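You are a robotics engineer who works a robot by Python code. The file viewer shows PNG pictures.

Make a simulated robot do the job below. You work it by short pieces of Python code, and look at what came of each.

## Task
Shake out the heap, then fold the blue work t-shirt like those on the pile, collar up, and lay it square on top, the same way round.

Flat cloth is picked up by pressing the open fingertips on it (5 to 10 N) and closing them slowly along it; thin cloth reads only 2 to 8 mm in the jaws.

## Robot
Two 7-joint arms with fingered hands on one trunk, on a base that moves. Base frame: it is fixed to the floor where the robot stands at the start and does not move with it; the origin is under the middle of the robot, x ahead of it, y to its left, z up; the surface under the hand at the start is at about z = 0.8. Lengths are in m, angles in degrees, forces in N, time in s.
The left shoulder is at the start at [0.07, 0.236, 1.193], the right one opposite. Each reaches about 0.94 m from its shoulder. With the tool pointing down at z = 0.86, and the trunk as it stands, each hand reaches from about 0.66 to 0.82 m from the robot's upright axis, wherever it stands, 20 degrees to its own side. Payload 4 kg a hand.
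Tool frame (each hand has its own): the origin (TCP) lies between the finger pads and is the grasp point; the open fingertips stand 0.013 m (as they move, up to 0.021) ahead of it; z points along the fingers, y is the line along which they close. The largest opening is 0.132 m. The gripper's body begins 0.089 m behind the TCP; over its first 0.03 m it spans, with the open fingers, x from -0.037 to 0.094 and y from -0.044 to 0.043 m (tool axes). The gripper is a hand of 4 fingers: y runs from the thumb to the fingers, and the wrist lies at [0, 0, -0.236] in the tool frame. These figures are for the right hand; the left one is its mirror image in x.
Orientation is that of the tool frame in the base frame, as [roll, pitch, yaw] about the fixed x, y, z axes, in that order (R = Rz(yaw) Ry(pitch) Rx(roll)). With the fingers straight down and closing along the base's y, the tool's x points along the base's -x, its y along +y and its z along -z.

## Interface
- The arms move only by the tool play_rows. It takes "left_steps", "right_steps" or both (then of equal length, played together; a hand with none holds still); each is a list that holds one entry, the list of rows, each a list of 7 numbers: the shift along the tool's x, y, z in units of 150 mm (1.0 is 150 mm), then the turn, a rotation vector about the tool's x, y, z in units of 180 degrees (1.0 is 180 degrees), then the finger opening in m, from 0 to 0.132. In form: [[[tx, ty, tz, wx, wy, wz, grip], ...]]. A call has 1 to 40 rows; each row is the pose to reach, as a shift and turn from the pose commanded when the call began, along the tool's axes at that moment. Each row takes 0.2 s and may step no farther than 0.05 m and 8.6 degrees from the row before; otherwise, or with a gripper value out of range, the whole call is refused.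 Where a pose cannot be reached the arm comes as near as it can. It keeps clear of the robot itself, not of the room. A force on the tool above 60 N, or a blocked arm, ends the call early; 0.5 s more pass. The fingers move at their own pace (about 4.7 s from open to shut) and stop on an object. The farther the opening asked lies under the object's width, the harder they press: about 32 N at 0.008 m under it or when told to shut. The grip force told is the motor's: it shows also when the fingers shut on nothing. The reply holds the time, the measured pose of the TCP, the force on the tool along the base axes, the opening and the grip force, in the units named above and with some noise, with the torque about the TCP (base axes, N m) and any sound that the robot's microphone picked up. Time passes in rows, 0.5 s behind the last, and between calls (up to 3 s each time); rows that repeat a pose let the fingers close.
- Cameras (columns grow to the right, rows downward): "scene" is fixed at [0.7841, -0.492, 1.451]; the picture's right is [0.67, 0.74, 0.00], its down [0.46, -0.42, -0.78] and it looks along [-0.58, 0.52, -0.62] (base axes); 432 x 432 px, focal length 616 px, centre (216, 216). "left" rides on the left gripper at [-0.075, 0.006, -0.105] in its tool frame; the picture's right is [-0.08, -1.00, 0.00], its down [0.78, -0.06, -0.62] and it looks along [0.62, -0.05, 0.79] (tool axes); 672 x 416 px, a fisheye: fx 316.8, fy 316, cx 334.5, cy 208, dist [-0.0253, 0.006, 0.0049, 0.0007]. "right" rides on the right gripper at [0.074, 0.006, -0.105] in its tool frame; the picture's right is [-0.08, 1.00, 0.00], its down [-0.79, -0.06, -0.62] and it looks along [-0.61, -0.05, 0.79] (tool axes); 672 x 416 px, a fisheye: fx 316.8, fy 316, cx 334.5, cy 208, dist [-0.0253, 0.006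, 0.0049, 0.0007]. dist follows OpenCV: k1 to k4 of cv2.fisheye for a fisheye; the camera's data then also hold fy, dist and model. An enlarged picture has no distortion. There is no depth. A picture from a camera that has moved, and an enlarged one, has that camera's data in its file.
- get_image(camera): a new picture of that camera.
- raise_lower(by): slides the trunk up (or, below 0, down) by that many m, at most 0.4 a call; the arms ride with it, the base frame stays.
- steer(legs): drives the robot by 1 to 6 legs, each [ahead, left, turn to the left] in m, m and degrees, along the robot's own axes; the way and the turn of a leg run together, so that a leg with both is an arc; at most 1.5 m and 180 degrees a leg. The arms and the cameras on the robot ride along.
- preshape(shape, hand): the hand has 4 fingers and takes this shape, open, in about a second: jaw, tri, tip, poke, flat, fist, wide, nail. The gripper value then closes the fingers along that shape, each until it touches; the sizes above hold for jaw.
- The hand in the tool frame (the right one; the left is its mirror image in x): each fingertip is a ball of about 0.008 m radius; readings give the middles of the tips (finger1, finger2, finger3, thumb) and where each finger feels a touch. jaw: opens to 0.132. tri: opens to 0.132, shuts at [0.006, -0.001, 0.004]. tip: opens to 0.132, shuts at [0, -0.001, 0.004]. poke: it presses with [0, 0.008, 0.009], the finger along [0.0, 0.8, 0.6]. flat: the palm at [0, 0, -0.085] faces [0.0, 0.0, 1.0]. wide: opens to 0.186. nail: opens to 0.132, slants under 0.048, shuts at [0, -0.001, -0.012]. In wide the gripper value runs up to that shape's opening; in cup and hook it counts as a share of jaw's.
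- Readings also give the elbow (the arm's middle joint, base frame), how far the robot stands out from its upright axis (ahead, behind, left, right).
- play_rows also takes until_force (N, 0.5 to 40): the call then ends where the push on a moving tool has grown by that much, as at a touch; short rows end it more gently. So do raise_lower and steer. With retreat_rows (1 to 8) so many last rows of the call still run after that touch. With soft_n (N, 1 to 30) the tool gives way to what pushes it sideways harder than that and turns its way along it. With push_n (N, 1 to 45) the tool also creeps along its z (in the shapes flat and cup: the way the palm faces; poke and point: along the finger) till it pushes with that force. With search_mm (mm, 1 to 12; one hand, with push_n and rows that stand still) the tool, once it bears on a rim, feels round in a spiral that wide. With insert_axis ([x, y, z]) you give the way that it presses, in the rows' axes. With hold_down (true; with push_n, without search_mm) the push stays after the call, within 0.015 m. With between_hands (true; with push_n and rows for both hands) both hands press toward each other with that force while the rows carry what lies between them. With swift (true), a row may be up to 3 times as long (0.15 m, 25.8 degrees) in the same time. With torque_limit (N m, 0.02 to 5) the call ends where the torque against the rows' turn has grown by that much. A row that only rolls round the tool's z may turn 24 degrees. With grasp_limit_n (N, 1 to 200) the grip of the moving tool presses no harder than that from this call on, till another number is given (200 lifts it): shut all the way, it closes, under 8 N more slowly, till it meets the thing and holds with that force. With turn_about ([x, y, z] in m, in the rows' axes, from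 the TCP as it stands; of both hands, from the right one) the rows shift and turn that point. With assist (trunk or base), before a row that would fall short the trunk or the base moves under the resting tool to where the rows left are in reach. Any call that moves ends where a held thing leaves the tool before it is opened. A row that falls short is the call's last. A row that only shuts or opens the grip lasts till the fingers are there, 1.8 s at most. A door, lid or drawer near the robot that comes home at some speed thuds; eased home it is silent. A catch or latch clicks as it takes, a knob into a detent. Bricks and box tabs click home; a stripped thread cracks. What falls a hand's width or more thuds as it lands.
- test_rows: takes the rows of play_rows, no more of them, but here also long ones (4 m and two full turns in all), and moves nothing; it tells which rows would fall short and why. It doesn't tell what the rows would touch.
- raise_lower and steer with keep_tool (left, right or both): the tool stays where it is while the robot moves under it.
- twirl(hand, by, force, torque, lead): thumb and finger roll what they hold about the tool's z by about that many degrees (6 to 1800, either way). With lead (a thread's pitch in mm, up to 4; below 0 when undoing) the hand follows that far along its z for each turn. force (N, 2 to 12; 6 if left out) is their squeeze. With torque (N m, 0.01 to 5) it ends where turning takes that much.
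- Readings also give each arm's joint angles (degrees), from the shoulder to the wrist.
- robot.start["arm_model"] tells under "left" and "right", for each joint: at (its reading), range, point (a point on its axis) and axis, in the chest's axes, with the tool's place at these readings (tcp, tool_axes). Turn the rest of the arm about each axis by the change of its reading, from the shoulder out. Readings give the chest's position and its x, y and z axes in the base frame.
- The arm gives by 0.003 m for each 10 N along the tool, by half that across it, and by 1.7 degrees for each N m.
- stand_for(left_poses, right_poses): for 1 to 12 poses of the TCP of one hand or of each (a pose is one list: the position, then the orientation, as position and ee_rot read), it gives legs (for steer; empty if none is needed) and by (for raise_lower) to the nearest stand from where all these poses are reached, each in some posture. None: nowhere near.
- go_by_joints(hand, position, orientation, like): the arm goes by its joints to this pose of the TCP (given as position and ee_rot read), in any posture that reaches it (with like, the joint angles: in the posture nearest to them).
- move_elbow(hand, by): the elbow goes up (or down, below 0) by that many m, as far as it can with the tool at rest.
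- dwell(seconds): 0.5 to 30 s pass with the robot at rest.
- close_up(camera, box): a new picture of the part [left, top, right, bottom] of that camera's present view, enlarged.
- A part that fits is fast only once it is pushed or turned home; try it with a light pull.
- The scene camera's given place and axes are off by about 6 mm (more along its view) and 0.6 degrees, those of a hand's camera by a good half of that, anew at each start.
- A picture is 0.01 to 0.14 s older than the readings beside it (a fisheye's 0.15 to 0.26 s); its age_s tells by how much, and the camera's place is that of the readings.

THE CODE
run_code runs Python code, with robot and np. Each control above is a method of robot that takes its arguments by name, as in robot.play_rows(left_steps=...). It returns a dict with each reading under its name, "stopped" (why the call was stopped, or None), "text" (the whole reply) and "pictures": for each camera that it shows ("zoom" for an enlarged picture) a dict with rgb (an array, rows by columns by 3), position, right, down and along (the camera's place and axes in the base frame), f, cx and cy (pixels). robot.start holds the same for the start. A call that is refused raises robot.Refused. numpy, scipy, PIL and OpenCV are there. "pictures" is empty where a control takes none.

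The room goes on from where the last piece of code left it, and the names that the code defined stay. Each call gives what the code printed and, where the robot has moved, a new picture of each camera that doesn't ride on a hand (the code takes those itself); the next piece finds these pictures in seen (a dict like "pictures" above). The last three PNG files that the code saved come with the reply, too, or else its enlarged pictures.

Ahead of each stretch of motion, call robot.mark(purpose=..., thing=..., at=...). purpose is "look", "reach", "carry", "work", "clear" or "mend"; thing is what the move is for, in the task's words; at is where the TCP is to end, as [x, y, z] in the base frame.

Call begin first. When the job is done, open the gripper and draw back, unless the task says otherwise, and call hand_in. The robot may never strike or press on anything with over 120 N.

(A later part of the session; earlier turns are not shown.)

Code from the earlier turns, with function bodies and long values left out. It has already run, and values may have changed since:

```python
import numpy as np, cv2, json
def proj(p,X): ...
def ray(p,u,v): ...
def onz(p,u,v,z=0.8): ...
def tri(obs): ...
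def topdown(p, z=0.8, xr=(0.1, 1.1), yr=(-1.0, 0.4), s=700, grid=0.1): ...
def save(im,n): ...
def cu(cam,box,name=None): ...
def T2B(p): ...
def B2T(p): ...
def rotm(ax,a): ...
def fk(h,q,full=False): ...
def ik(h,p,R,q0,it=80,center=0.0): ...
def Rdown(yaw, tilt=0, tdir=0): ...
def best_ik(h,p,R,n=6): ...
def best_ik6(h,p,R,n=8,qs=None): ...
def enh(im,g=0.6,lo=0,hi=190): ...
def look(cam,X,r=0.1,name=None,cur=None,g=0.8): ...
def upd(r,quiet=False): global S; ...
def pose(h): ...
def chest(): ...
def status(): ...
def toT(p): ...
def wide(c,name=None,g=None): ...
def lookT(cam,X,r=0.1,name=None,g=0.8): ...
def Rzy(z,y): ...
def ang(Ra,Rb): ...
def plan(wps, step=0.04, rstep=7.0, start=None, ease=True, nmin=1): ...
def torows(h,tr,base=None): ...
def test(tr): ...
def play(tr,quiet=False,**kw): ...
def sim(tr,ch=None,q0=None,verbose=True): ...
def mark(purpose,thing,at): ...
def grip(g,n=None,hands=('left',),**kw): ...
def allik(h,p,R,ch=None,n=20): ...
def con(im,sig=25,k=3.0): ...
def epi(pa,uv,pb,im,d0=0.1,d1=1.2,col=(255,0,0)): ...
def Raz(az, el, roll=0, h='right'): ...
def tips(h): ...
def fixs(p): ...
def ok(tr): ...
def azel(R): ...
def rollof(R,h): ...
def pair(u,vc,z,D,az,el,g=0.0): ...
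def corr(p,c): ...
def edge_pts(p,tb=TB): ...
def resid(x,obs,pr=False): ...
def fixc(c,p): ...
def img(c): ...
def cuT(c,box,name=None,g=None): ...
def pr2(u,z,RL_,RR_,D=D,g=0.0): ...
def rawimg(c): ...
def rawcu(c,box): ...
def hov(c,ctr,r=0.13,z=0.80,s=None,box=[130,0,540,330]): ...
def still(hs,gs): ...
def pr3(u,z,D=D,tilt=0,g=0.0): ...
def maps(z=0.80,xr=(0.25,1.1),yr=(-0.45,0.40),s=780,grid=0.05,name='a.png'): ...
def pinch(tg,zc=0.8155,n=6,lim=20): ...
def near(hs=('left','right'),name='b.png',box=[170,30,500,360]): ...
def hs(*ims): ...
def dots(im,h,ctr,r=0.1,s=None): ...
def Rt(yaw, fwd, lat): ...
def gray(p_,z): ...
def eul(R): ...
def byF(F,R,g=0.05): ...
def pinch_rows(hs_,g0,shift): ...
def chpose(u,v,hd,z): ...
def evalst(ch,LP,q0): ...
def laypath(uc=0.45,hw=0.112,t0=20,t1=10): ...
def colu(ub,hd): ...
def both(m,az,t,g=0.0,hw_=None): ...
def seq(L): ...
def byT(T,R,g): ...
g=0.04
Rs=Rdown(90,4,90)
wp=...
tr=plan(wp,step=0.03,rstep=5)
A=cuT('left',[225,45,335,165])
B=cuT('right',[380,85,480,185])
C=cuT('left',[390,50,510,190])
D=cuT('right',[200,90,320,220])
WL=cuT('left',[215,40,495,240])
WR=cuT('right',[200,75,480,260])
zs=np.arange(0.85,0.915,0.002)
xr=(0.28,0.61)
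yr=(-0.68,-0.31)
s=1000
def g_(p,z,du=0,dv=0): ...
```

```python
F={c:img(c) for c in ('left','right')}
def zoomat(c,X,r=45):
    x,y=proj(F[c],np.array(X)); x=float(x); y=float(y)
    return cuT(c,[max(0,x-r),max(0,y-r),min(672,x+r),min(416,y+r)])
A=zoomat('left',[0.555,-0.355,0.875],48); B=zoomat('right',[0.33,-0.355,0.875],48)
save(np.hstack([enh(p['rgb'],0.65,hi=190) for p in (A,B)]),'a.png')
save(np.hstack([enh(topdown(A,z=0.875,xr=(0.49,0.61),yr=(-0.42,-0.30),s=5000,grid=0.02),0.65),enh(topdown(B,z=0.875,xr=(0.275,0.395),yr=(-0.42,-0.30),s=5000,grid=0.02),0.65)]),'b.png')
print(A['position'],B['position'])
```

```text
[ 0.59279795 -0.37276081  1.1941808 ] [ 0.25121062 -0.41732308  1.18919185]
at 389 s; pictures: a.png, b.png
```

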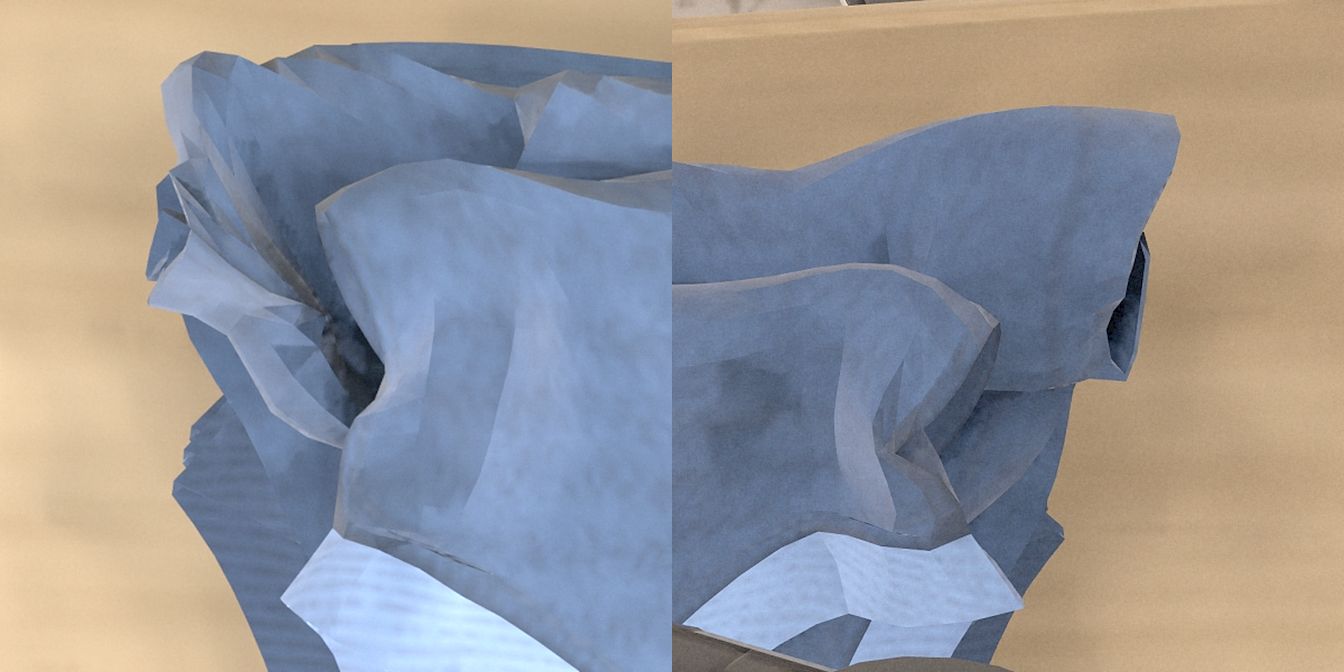

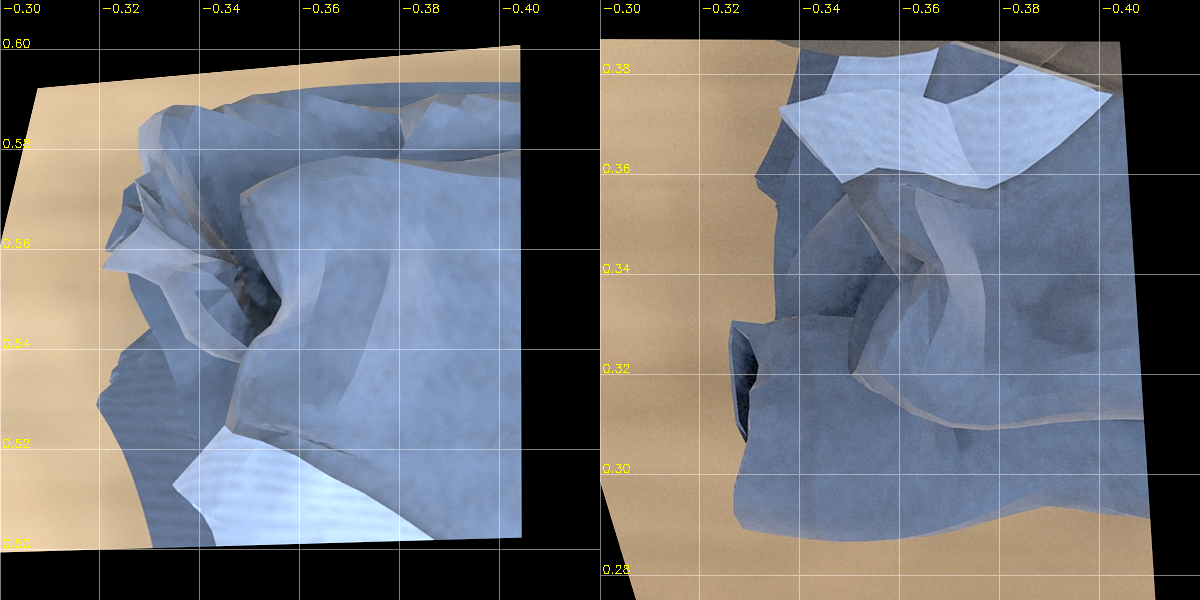

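```python
cp,cR=chest(); hd=np.degrees(np.arctan2(cR[1,0],cR[0,0]))
def rb(x,y,z): p=cp+cR@np.array([x,y,0]); p[2]=z; return p
wp={'left':[(rb(0.38,0.33,1.10),Rdown(180+hd-15),0.1)],'right':[(rb(0.36,-0.25,1.10),Rdown(180+hd),0.1)]}
tr=plan(wp,step=0.02,rstep=4)
sim(tr); print(wp['left'][0][0],wp['right'][0][0])
if ok(tr):
    mark('clear','folded blue work t-shirt on the pile',wp['left'][0][0])
    play(tr)
    W={c:wide(c) for c in ('left','right')}
    save(np.hstack([enh(W[c]['rgb'],0.8,hi=220) for c in W]),'b.png')
    F={c:img(c) for c in ('left','right')}
    Z_={c:zoomat(c,[0.445,-0.49,0.86],115) for c in F}
    save(np.hstack([enh(Z_[c]['rgb'],0.75,hi=210) for c in F]),'a.png')
```

```text
left 13 rows err 0.0001 margin 1.9 (12, 5) jump 2 q [113, 70, -115, 131, -82, 3, -45]
right 13 rows err 0.0001 margin 5.1 (10, 4) jump 7 q [113, 57, -117, 139, -76, 3, -11]
[ 0.60046386 -0.23736165  1.1       ] [ 0.11764572 -0.5593828   1.1       ]
t 393.0 stopped None chest [ 0.11  -0.121  1.409] head -54.3
  left [ 0.6002 -0.2376  1.0985] z [ 0. -0. -1.] y [-0.35  0.94 -0.  ] w 0.0983 gf 0.0 F [-0.1 -0.6  0.4] q [114, 70, -117, 132, -81, 3, -45]
  right [ 0.1185 -0.5589  1.0993] z [ 0.  0. -1.] y [-0.58  0.81  0.  ] w 0.0991 gf 0.1 F [ 0.6  0.2 -0.5] q [121, 54, -127, 139, -69, 4, -10]
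at 393 s; pictures: scene, b.png, a.png
```

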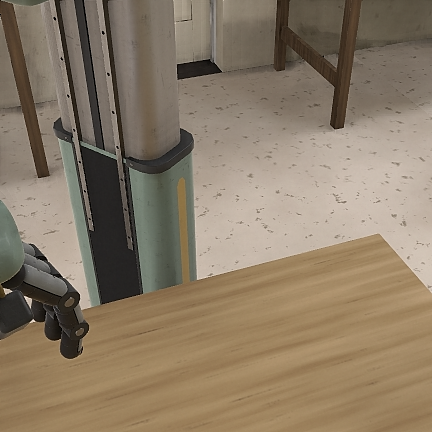

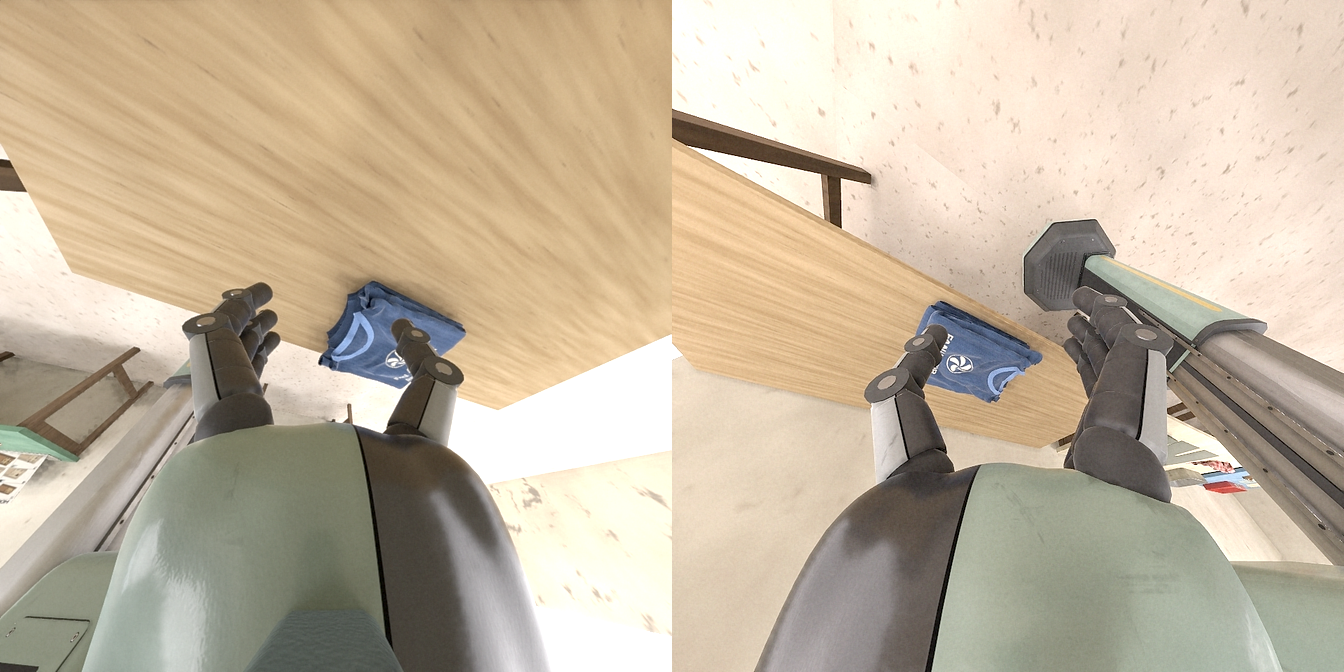

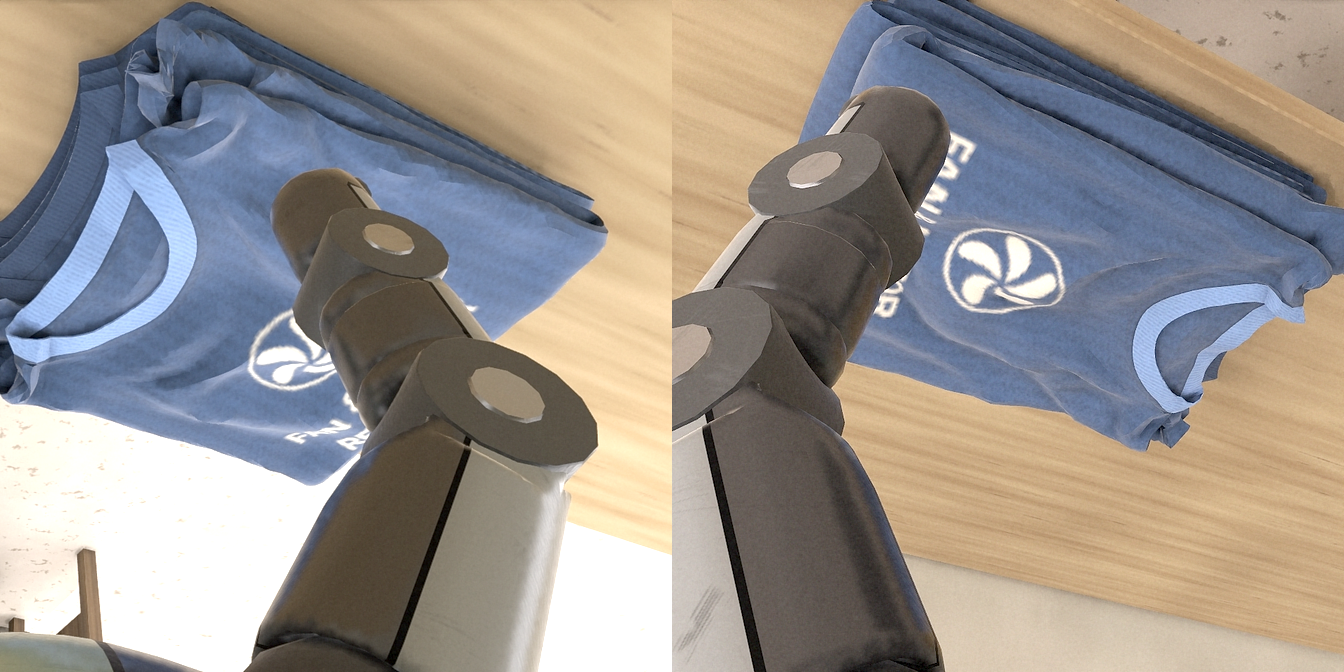

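```python
status()
F={c:img(c) for c in ('left','right')}
Z_={c:zoomat(c,[0.445,-0.49,0.86],135) for c in F}
save(np.vstack([np.hstack([enh(topdown(Z_[c],z=z,xr=(0.26,0.64),yr=(-0.72,-0.27),s=1450,grid=0.05),0.75,hi=210) for c in F]) for z in (0.853,0.875)]),'a.png')
save(np.hstack([enh(Z_[c]['rgb'],0.75,hi=210) for c in F]),'b.png')
```

```text
t 393.0 stopped None chest [ 0.11  -0.121  1.409] head -54.3
  left [ 0.6002 -0.2376  1.0985] z [ 0. -0. -1.] y [-0.35  0.94 -0.  ] w 0.0983 gf 0.0 F [-0.1 -0.6  0.4] q [114, 70, -117, 132, -81, 3, -45]
  right [ 0.1185 -0.5589  1.0993] z [ 0.  0. -1.] y [-0.58  0.81  0.  ] w 0.0991 gf 0.1 F [ 0.6  0.2 -0.5] q [121, 54, -127, 139, -69, 4, -10]
at 393 s; pictures: a.png, b.png
```

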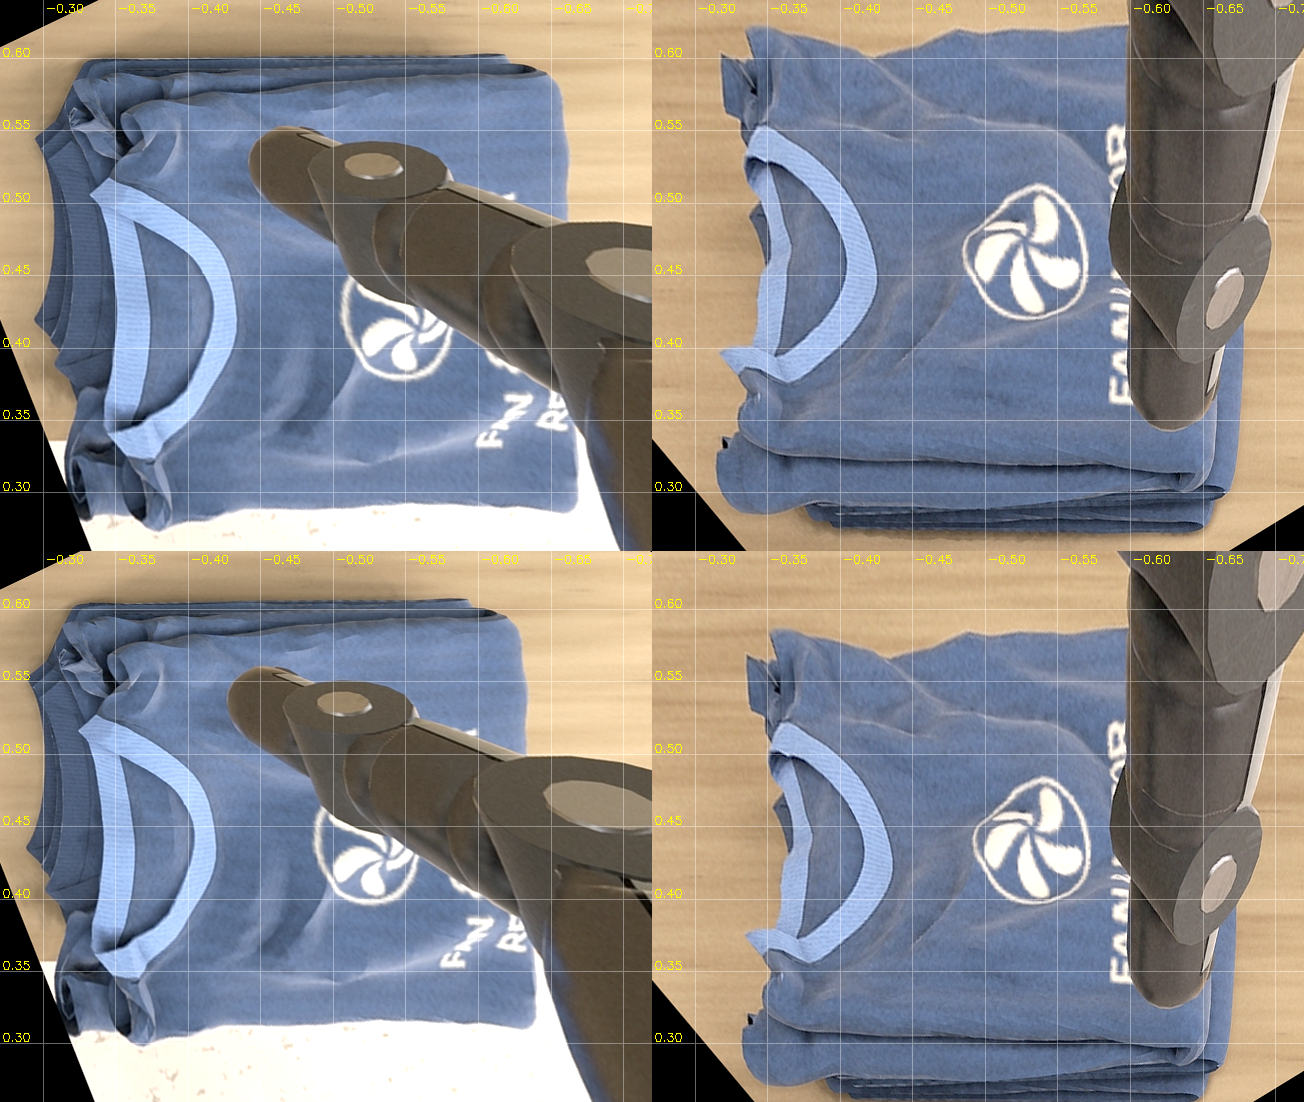

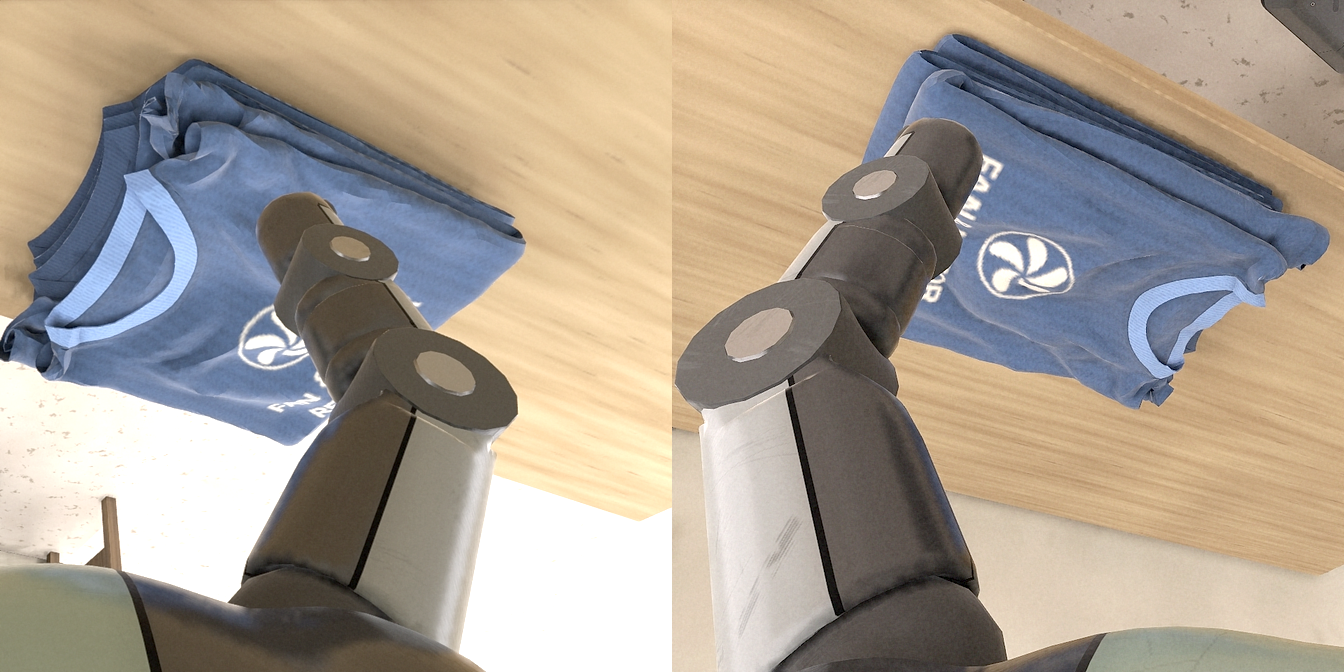

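Request:
hand_in()

```text
Handed in.
```

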